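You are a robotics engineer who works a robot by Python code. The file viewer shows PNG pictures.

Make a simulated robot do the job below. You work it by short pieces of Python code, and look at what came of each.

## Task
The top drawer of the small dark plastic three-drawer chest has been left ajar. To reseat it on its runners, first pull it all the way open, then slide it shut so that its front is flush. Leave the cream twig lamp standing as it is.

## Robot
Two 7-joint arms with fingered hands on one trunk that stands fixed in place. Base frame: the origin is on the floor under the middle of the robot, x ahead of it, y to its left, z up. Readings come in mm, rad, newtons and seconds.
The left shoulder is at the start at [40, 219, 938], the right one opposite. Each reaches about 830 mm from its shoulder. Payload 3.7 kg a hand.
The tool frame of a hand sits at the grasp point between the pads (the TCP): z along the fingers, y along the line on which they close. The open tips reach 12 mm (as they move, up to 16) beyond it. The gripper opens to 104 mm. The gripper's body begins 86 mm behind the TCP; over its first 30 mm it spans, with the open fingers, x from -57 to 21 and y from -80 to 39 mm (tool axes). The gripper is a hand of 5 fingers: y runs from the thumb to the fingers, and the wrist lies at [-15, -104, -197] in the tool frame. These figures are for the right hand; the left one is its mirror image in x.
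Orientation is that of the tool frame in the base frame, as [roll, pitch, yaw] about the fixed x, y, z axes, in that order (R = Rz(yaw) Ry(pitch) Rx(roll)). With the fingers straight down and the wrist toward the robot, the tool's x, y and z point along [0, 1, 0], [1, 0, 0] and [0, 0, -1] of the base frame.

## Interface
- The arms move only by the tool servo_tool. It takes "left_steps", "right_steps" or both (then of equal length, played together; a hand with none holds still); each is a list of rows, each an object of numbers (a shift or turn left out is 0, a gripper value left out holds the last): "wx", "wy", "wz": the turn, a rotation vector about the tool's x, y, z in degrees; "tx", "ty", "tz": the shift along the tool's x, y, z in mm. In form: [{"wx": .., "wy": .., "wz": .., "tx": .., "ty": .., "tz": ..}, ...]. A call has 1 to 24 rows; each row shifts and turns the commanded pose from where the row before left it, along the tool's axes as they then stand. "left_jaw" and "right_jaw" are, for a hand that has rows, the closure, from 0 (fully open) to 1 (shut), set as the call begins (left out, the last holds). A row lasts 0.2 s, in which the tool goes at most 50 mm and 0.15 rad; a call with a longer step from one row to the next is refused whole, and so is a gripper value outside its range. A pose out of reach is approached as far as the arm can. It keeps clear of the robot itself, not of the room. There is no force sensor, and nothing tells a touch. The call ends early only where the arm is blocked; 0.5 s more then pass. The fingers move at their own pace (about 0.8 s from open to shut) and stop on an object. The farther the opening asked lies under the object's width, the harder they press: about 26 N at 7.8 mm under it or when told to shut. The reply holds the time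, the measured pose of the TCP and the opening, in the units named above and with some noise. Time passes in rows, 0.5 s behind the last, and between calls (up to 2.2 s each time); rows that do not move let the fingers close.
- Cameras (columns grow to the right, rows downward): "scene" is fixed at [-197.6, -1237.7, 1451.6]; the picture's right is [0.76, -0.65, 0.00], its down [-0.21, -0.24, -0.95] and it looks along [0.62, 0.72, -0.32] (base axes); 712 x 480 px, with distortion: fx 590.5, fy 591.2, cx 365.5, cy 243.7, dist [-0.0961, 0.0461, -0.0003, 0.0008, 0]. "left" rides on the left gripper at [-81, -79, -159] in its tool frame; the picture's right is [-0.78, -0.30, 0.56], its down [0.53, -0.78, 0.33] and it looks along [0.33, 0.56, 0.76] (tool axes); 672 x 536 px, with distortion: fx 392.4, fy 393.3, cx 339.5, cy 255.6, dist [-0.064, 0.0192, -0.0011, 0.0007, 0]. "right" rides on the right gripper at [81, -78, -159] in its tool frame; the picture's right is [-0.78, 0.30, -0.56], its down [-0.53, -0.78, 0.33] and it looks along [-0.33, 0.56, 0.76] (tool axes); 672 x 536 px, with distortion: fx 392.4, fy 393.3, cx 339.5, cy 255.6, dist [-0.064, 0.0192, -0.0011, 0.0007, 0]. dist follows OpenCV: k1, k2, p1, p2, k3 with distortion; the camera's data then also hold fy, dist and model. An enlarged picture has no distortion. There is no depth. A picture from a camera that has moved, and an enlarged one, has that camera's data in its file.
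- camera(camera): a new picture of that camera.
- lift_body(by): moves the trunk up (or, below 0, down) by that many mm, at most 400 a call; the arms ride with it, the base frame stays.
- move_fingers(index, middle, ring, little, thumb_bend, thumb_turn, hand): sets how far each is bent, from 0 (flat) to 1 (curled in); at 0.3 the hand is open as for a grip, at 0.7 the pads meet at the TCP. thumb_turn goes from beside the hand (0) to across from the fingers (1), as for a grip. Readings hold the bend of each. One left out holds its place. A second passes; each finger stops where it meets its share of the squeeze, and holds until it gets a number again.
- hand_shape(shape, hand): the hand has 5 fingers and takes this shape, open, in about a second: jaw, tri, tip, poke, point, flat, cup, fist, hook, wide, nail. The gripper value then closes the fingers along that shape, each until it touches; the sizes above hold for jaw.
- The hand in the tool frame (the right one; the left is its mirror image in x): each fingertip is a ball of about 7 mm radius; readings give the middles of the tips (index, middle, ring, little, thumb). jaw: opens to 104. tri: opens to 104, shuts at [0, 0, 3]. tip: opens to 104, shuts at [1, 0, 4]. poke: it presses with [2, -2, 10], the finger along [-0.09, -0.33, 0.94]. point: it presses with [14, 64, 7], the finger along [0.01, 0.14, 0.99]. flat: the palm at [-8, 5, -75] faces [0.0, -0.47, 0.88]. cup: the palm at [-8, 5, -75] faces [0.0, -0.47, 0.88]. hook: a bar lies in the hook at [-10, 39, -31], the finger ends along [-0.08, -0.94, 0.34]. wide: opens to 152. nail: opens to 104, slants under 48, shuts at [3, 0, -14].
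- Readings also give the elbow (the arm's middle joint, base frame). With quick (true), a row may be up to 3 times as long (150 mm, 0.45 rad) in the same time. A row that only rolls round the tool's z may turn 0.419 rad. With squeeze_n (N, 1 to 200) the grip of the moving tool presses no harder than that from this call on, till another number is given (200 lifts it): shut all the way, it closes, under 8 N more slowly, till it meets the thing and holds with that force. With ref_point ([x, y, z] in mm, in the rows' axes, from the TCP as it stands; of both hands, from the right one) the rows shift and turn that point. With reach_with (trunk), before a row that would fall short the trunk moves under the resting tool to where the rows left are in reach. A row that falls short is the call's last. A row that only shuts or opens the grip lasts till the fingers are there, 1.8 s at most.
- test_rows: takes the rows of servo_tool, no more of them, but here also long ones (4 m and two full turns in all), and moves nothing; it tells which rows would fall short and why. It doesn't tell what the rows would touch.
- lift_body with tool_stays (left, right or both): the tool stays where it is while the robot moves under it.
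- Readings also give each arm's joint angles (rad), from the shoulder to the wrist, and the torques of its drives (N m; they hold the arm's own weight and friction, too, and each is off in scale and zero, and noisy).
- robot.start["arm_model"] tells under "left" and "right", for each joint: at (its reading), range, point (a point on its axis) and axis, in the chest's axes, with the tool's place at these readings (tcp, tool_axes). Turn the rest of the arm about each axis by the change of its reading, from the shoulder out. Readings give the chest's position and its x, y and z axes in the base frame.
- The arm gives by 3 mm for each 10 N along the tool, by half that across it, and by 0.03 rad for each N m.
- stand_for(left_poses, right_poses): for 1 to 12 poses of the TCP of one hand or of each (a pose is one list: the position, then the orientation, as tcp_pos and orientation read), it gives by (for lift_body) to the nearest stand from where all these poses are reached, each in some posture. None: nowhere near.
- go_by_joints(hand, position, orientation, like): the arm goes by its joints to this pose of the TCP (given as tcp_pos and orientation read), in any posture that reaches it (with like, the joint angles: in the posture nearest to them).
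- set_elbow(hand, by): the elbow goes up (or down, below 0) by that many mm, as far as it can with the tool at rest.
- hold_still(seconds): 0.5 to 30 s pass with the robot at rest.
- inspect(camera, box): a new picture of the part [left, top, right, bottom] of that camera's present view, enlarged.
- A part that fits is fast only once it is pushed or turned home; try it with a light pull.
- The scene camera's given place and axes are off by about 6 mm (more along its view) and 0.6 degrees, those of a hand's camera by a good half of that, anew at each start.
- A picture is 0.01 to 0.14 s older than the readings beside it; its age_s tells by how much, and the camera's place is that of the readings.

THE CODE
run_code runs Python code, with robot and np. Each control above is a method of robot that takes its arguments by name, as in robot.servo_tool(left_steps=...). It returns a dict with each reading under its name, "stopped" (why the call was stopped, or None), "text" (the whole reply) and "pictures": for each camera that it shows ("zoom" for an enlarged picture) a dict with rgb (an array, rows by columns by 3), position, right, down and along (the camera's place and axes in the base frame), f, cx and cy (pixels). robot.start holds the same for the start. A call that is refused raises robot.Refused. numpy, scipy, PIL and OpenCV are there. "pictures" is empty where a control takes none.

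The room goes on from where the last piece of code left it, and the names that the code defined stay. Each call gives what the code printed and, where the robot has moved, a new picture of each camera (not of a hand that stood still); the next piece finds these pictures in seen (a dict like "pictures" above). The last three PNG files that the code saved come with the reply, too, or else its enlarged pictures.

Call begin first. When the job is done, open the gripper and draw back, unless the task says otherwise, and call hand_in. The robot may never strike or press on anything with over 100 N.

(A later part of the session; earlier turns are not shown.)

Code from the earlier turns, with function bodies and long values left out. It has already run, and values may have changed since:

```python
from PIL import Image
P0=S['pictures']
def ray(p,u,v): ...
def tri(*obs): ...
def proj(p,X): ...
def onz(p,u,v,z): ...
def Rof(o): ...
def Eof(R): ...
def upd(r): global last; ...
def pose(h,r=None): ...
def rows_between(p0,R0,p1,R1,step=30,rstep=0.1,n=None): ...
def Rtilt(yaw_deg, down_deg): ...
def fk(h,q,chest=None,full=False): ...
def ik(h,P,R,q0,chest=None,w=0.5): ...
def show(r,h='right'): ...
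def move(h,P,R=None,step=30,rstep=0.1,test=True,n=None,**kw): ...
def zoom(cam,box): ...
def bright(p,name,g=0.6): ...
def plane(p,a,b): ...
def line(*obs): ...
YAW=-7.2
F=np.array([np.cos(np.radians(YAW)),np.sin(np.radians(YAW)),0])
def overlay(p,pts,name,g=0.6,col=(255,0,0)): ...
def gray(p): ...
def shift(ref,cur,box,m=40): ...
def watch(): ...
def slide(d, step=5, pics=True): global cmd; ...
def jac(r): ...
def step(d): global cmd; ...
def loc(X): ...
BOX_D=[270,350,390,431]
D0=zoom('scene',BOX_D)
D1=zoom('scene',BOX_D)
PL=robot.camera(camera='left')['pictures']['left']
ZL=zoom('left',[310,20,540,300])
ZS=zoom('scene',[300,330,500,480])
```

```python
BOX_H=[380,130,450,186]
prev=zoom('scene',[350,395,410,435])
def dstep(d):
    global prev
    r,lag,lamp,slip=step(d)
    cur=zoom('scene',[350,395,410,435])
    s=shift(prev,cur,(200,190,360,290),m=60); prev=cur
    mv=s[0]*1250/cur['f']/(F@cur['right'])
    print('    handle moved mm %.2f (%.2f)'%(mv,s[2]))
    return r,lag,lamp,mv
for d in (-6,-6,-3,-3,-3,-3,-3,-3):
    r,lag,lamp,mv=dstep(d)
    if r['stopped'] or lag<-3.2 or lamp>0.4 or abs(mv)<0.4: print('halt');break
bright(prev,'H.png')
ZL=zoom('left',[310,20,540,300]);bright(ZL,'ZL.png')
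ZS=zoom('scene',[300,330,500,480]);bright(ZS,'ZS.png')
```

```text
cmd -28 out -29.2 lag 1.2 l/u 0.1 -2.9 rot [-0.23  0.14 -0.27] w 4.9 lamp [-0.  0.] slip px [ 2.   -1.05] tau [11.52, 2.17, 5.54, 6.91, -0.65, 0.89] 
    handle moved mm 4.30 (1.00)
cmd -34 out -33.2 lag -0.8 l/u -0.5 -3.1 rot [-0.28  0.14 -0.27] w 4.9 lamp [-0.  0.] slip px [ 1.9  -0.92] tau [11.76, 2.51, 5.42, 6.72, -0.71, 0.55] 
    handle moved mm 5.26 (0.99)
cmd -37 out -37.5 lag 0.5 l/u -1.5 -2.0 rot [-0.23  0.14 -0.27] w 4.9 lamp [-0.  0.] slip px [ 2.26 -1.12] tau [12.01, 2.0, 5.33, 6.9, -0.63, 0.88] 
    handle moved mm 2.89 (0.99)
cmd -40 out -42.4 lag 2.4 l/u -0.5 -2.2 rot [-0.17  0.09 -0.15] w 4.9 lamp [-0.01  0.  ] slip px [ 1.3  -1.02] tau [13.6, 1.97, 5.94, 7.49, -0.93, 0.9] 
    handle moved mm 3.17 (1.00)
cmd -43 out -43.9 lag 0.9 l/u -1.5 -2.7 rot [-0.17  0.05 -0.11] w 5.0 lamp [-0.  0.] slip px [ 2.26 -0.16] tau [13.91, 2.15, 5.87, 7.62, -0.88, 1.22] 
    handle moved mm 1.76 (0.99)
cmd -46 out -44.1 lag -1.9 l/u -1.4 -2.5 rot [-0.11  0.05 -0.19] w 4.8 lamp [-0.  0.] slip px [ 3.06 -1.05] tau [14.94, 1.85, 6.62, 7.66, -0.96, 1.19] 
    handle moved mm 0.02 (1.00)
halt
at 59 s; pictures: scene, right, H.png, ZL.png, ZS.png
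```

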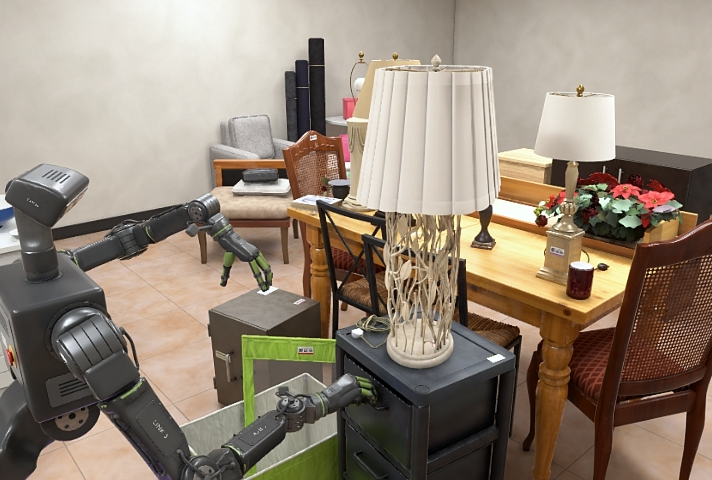

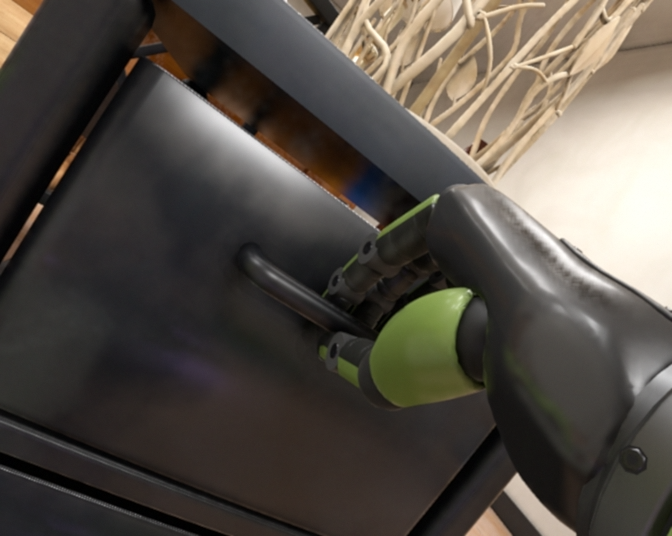

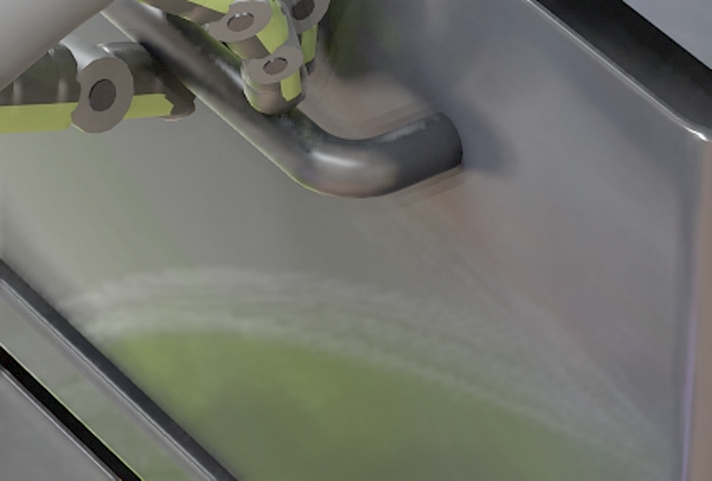

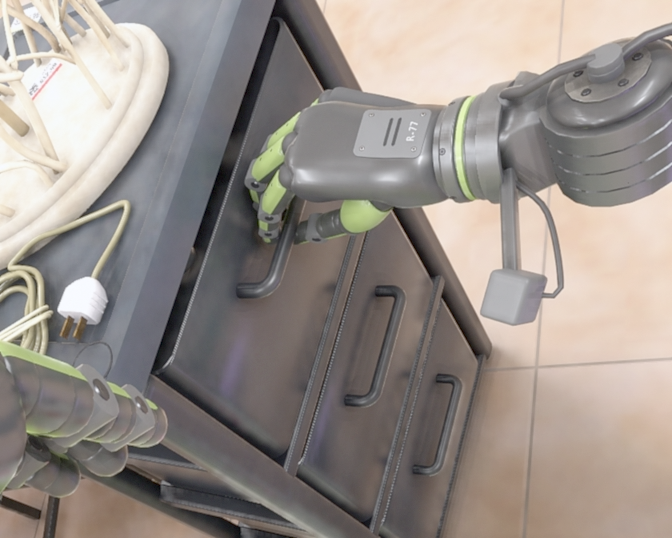

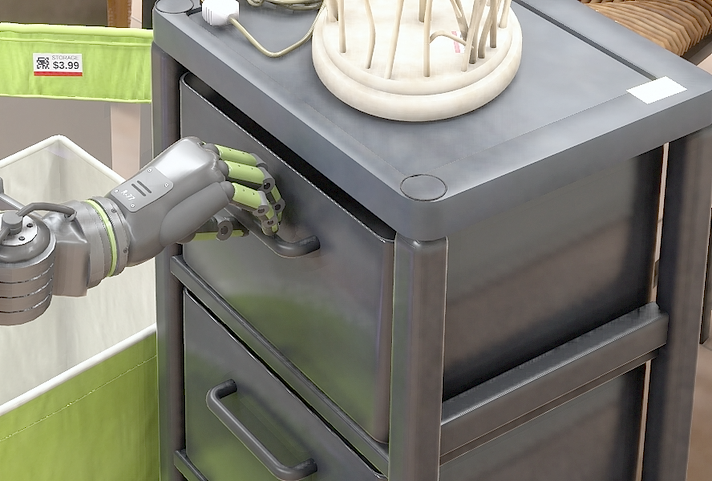

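```python
dstep(-2)
dstep(3)
SHUT=prev
r=upd(robot.servo_tool(right_steps=[{},dict(ty=-0.5,tz=-1),dict(ty=-0.5,tz=-1),{}],right_jaw=0.74)); show(r); print(r['right_fingertips'])
ZE=zoom('right',[250,250,430,394]);bright(ZE,'ZE.png')
cur=zoom('scene',[350,395,410,435]);print(shift(SHUT,cur,(340,100,480,200),m=60)); watch()
bright(cur,'H.png')
```

```text
cmd -48 out -47.0 lag -1.0 l/u -1.1 -3.9 rot [-0.05 -0.15 -0.25] w 4.1 lamp [0. 0.] slip px [ 4.85 -0.98] tau [16.0, 2.13, 7.49, 7.89, -0.96, 0.79] 
    handle moved mm 0.00 (1.00)
cmd -45 out -46.5 lag 1.5 l/u -1.1 -4.0 rot [-0.05 -0.14 -0.33] w 4.3 lamp [0. 0.] slip px [ 4.42 -2.2 ] tau [14.16, 2.5, 6.64, 8.09, -0.87, 1.02] 
    handle moved mm -0.01 (1.00)
stopped None t 62.6
right pos [646.7, -269.4, 598.9] ori [2.26, -0.003, 1.449] w 27.8
 q [0.293, 0.394, -0.386, 1.431, -0.983, -0.419, 1.459] tau [11.92, 3.31, 6.95, 5.98, -0.78, 0.02, -0.02] elbow [145.2, -333.5, 663.3] chest [0.9, -0.1, 938.4]
[[5.4, 21.3, 4.0], [-10.0, 20.0, 4.2], [-27.1, 21.3, -0.5], [-42.4, 22.4, -12.3], [0.0, -21.7, 2.8]]
[-0.48  0.13  0.91]
 lamp top shift mm [-0.  0.] 1.0  chest shift mm [-0. -0.] 1.0
at 63 s; pictures: scene, right, ZE.png, H.png
```

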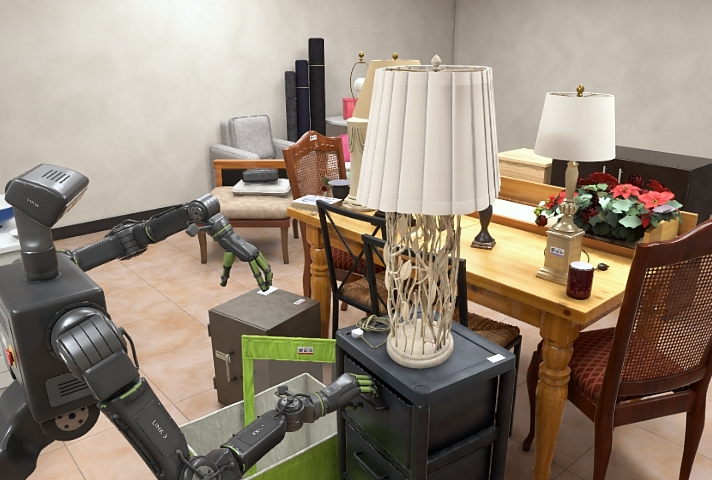

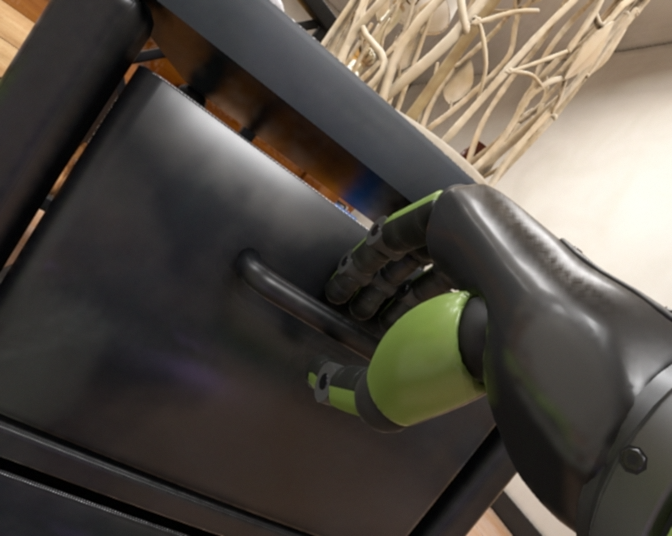

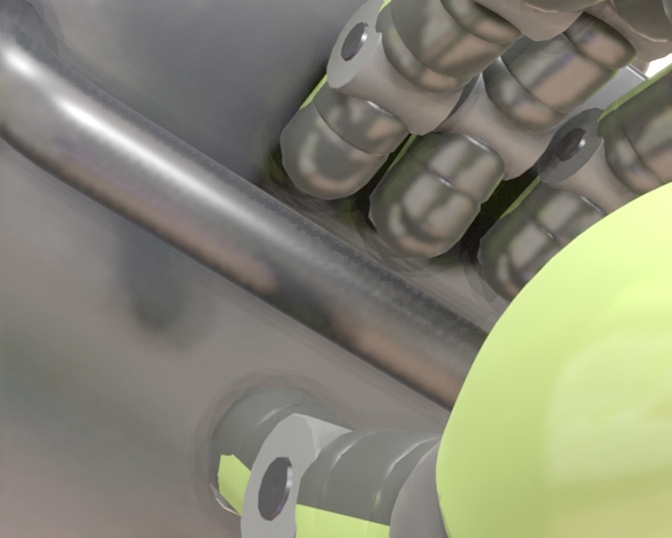

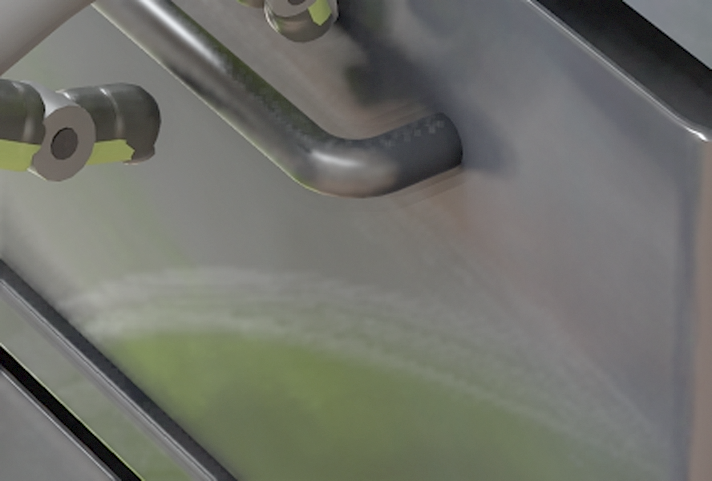

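```python
r=upd(robot.servo_tool(right_steps=[dict(tz=-5)]*4+[dict(tz=-15)]*3)); show(r)
r=move('right',(520,-270,660),Rtilt(YAW,50),right_jaw=0.0)
QA=robot.camera(camera='right')['pictures']['right']
c=proj(QA,[650,-280,490])[0]
ZA=zoom('right',[max(0,c[0]-150),c[1]-150,c[0]+170,c[1]+130]);bright(ZA,'ZA.png')
r=move('right',(520,-300,745),Rtilt(YAW,78))
c=proj(robot.camera(camera='right')['pictures']['right'],[650,-280,510])[0]
ZB2=zoom('right',[max(0,c[0]-110),c[1]-100,c[0]+130,c[1]+92]);bright(ZB2,'ZB2.png')
cur=zoom('scene',[350,395,410,435]);print(shift(SHUT,cur,(340,100,480,200),m=60)); watch()
ZS=zoom('scene',[300,330,500,480]);bright(ZS,'ZS.png')
```

```text
stopped None t 64.5
right pos [596.0, -264.2, 639.9] ori [2.265, 0.002, 1.447] w 28.0
 q [0.188, 0.525, -0.421, 1.751, -0.745, -0.602, 1.281] tau [8.95, 3.13, 6.52, 4.88, -0.84, 0.55, 0.04] elbow [108.5, -370.3, 668.5] chest [1.0, -0.2, 938.4]
stopped None t 65.5
right pos [519.7, -270.0, 659.3] ori [2.448, 0.0, 1.447] w 102.1
 q [0.091, 0.764, -0.443, 2.108, -0.37, -0.902, 1.127] tau [7.18, 4.51, 7.04, 4.11, -0.85, 0.55, -0.07] elbow [81.4, -430.7, 706.8] chest [0.7, -0.4, 938.7]
stopped None t 66.9
right pos [521.2, -298.3, 745.9] ori [2.933, 0.0, 1.444] w 100.9
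 q [0.627, 0.897, -0.429, 2.077, 0.576, -1.468, 0.754] tau [9.76, 4.8, 8.84, 2.52, -0.82, 0.81, -0.02] elbow [175.2, -462.3, 784.3] chest [1.3, -0.5, 938.7]
[0.47 0.23 0.95]
 lamp top shift mm [-0.  0.] 1.0  chest shift mm [-0. -0.] 1.0
at 67 s; pictures: scene, right, ZA.png, ZB2.png, ZS.png
```

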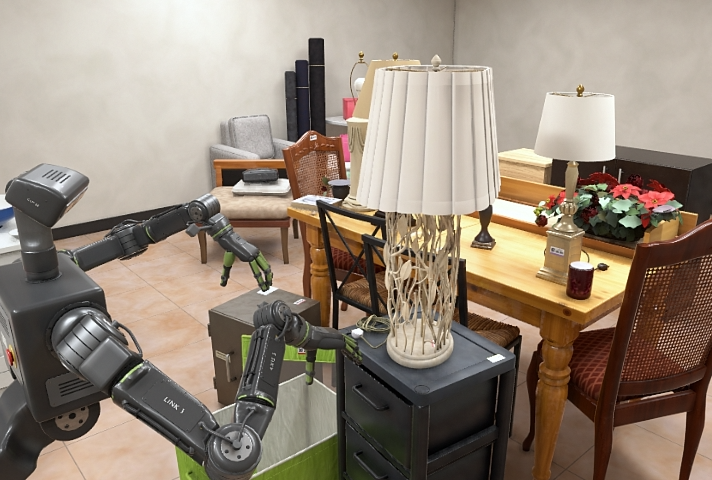

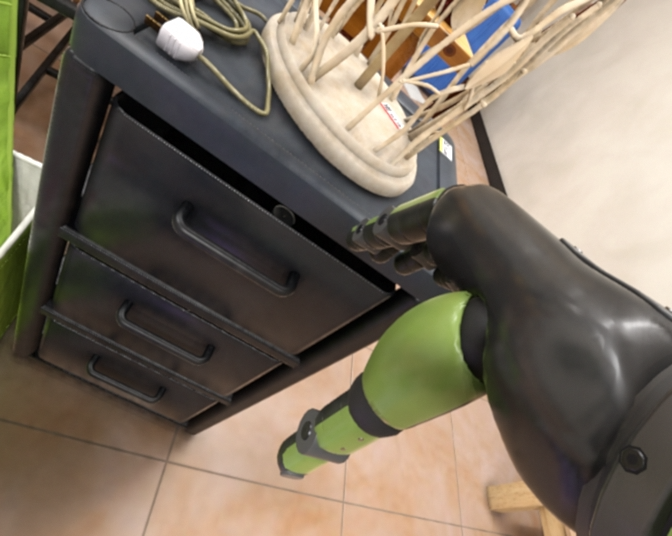

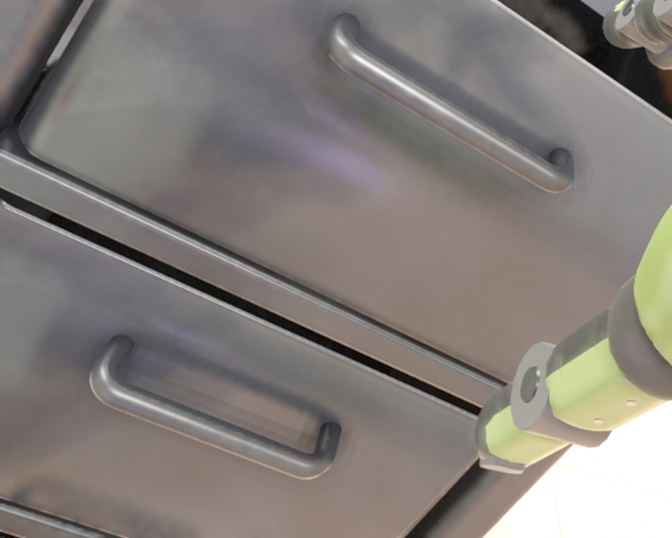

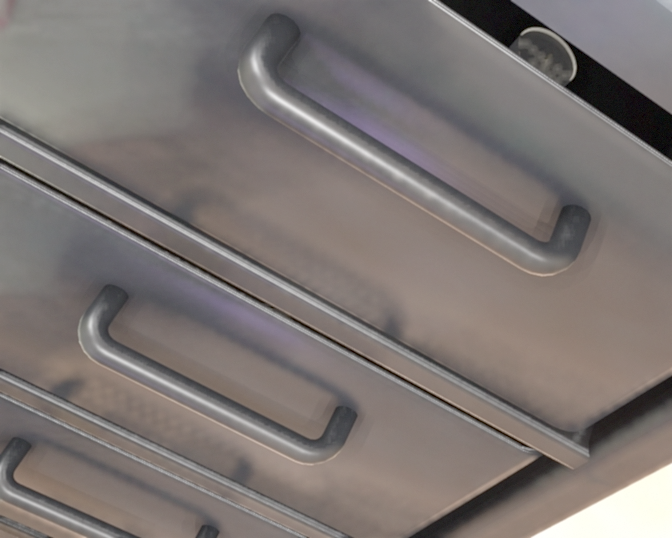

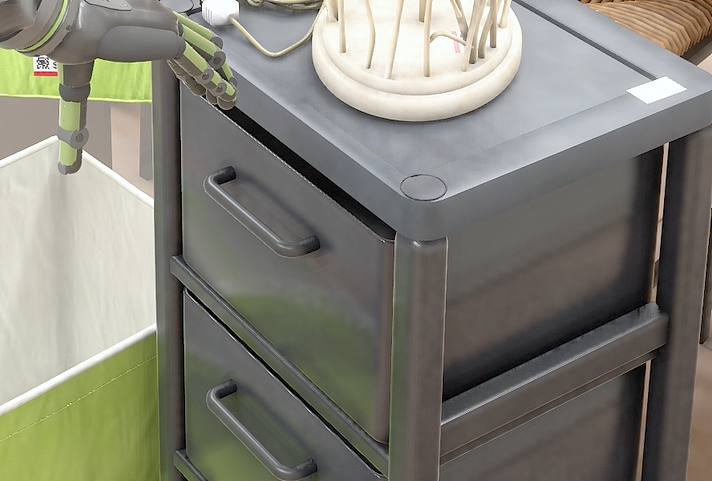

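```python
for n,a,b in [('top L',(344,28),(281,29)),('top R',(561,160),(575,216)),('mid L',(121,347),(114,296)),('mid R',(330,432),(345,415))]:
    X,e=tri((ZA,*a),(ZB2,*b));print(n,loc(X),e)
r=move('right',(430,-400,830),Rtilt(-15,70))
r=upd(robot.hold_still(seconds=2))
cur=zoom('scene',[350,395,410,435]);print(shift(SHUT,cur,(340,100,480,200),m=60)); watch()
E=robot.camera(camera='scene')['pictures']['scene']
d=np.abs(gray(E)-gray(P0['scene']));Image.fromarray(np.clip(d*4,0,255).astype(np.uint8)).save('diff.png')
```

```text
top L [ 70.57  59.95 595.63] [0.64 0.64]
top R [ 68.7  -61.19 597.25] [1.13 1.13]
mid L [ 68.08  59.11 381.44] [0.74 0.74]
mid R [ 67.96 -61.12 381.17] [0.6 0.6]
stopped None t 68.6
right pos [428.6, -400.9, 828.3] ori [2.792, -0.005, 1.313] w 100.9
 q [-0.058, 1.239, 0.428, 2.344, 0.81, -1.393, 0.82] tau [5.6, 8.26, 8.49, 0.79, -0.86, 0.86, 0.03] elbow [52.8, -523.0, 845.0] chest [0.6, -2.1, 938.8]
[-0.01 -0.01  0.96]
 lamp top shift mm [-0.  0.] 1.0  chest shift mm [0. 0.] 1.0
at 71 s; pictures: scene, right, diff.png
```

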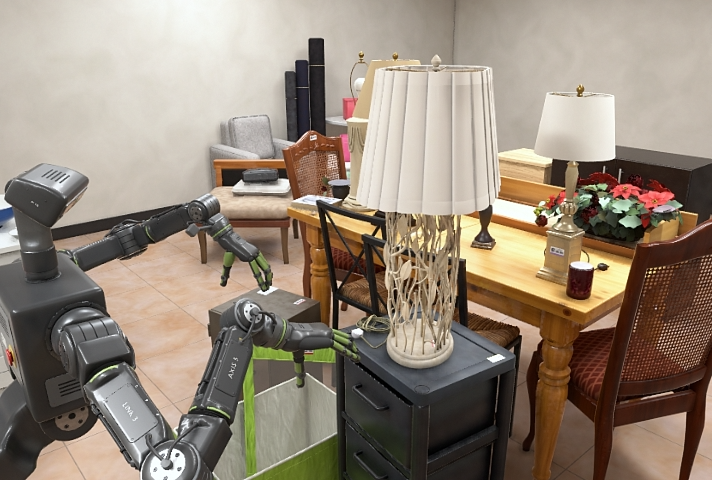

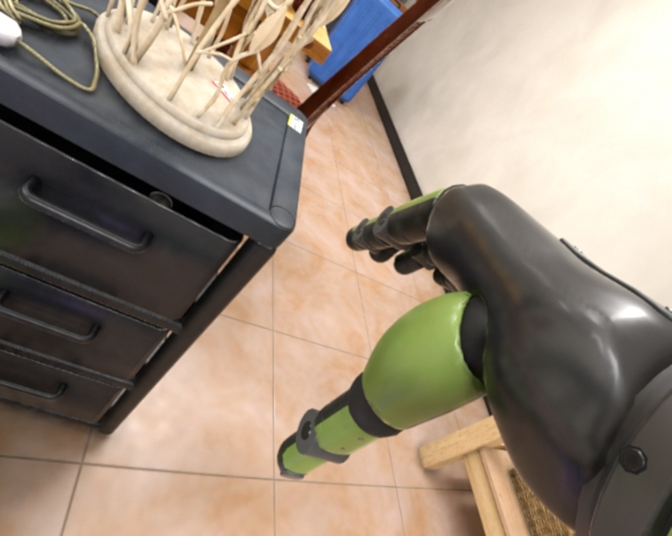

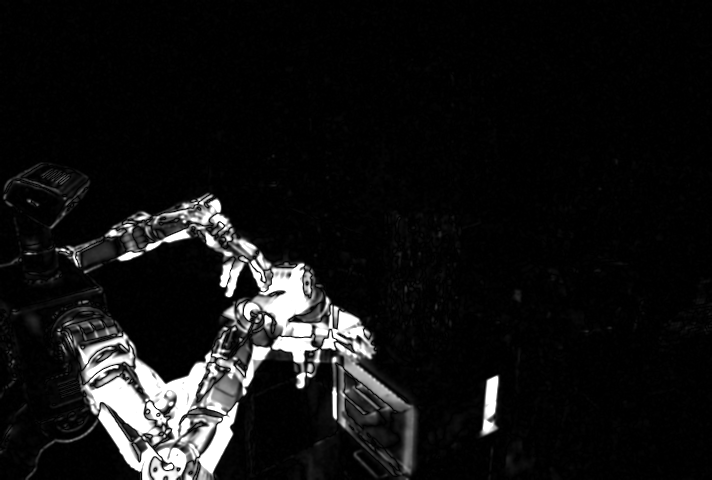

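Request:
hand_in()

```text
Handed in.
```

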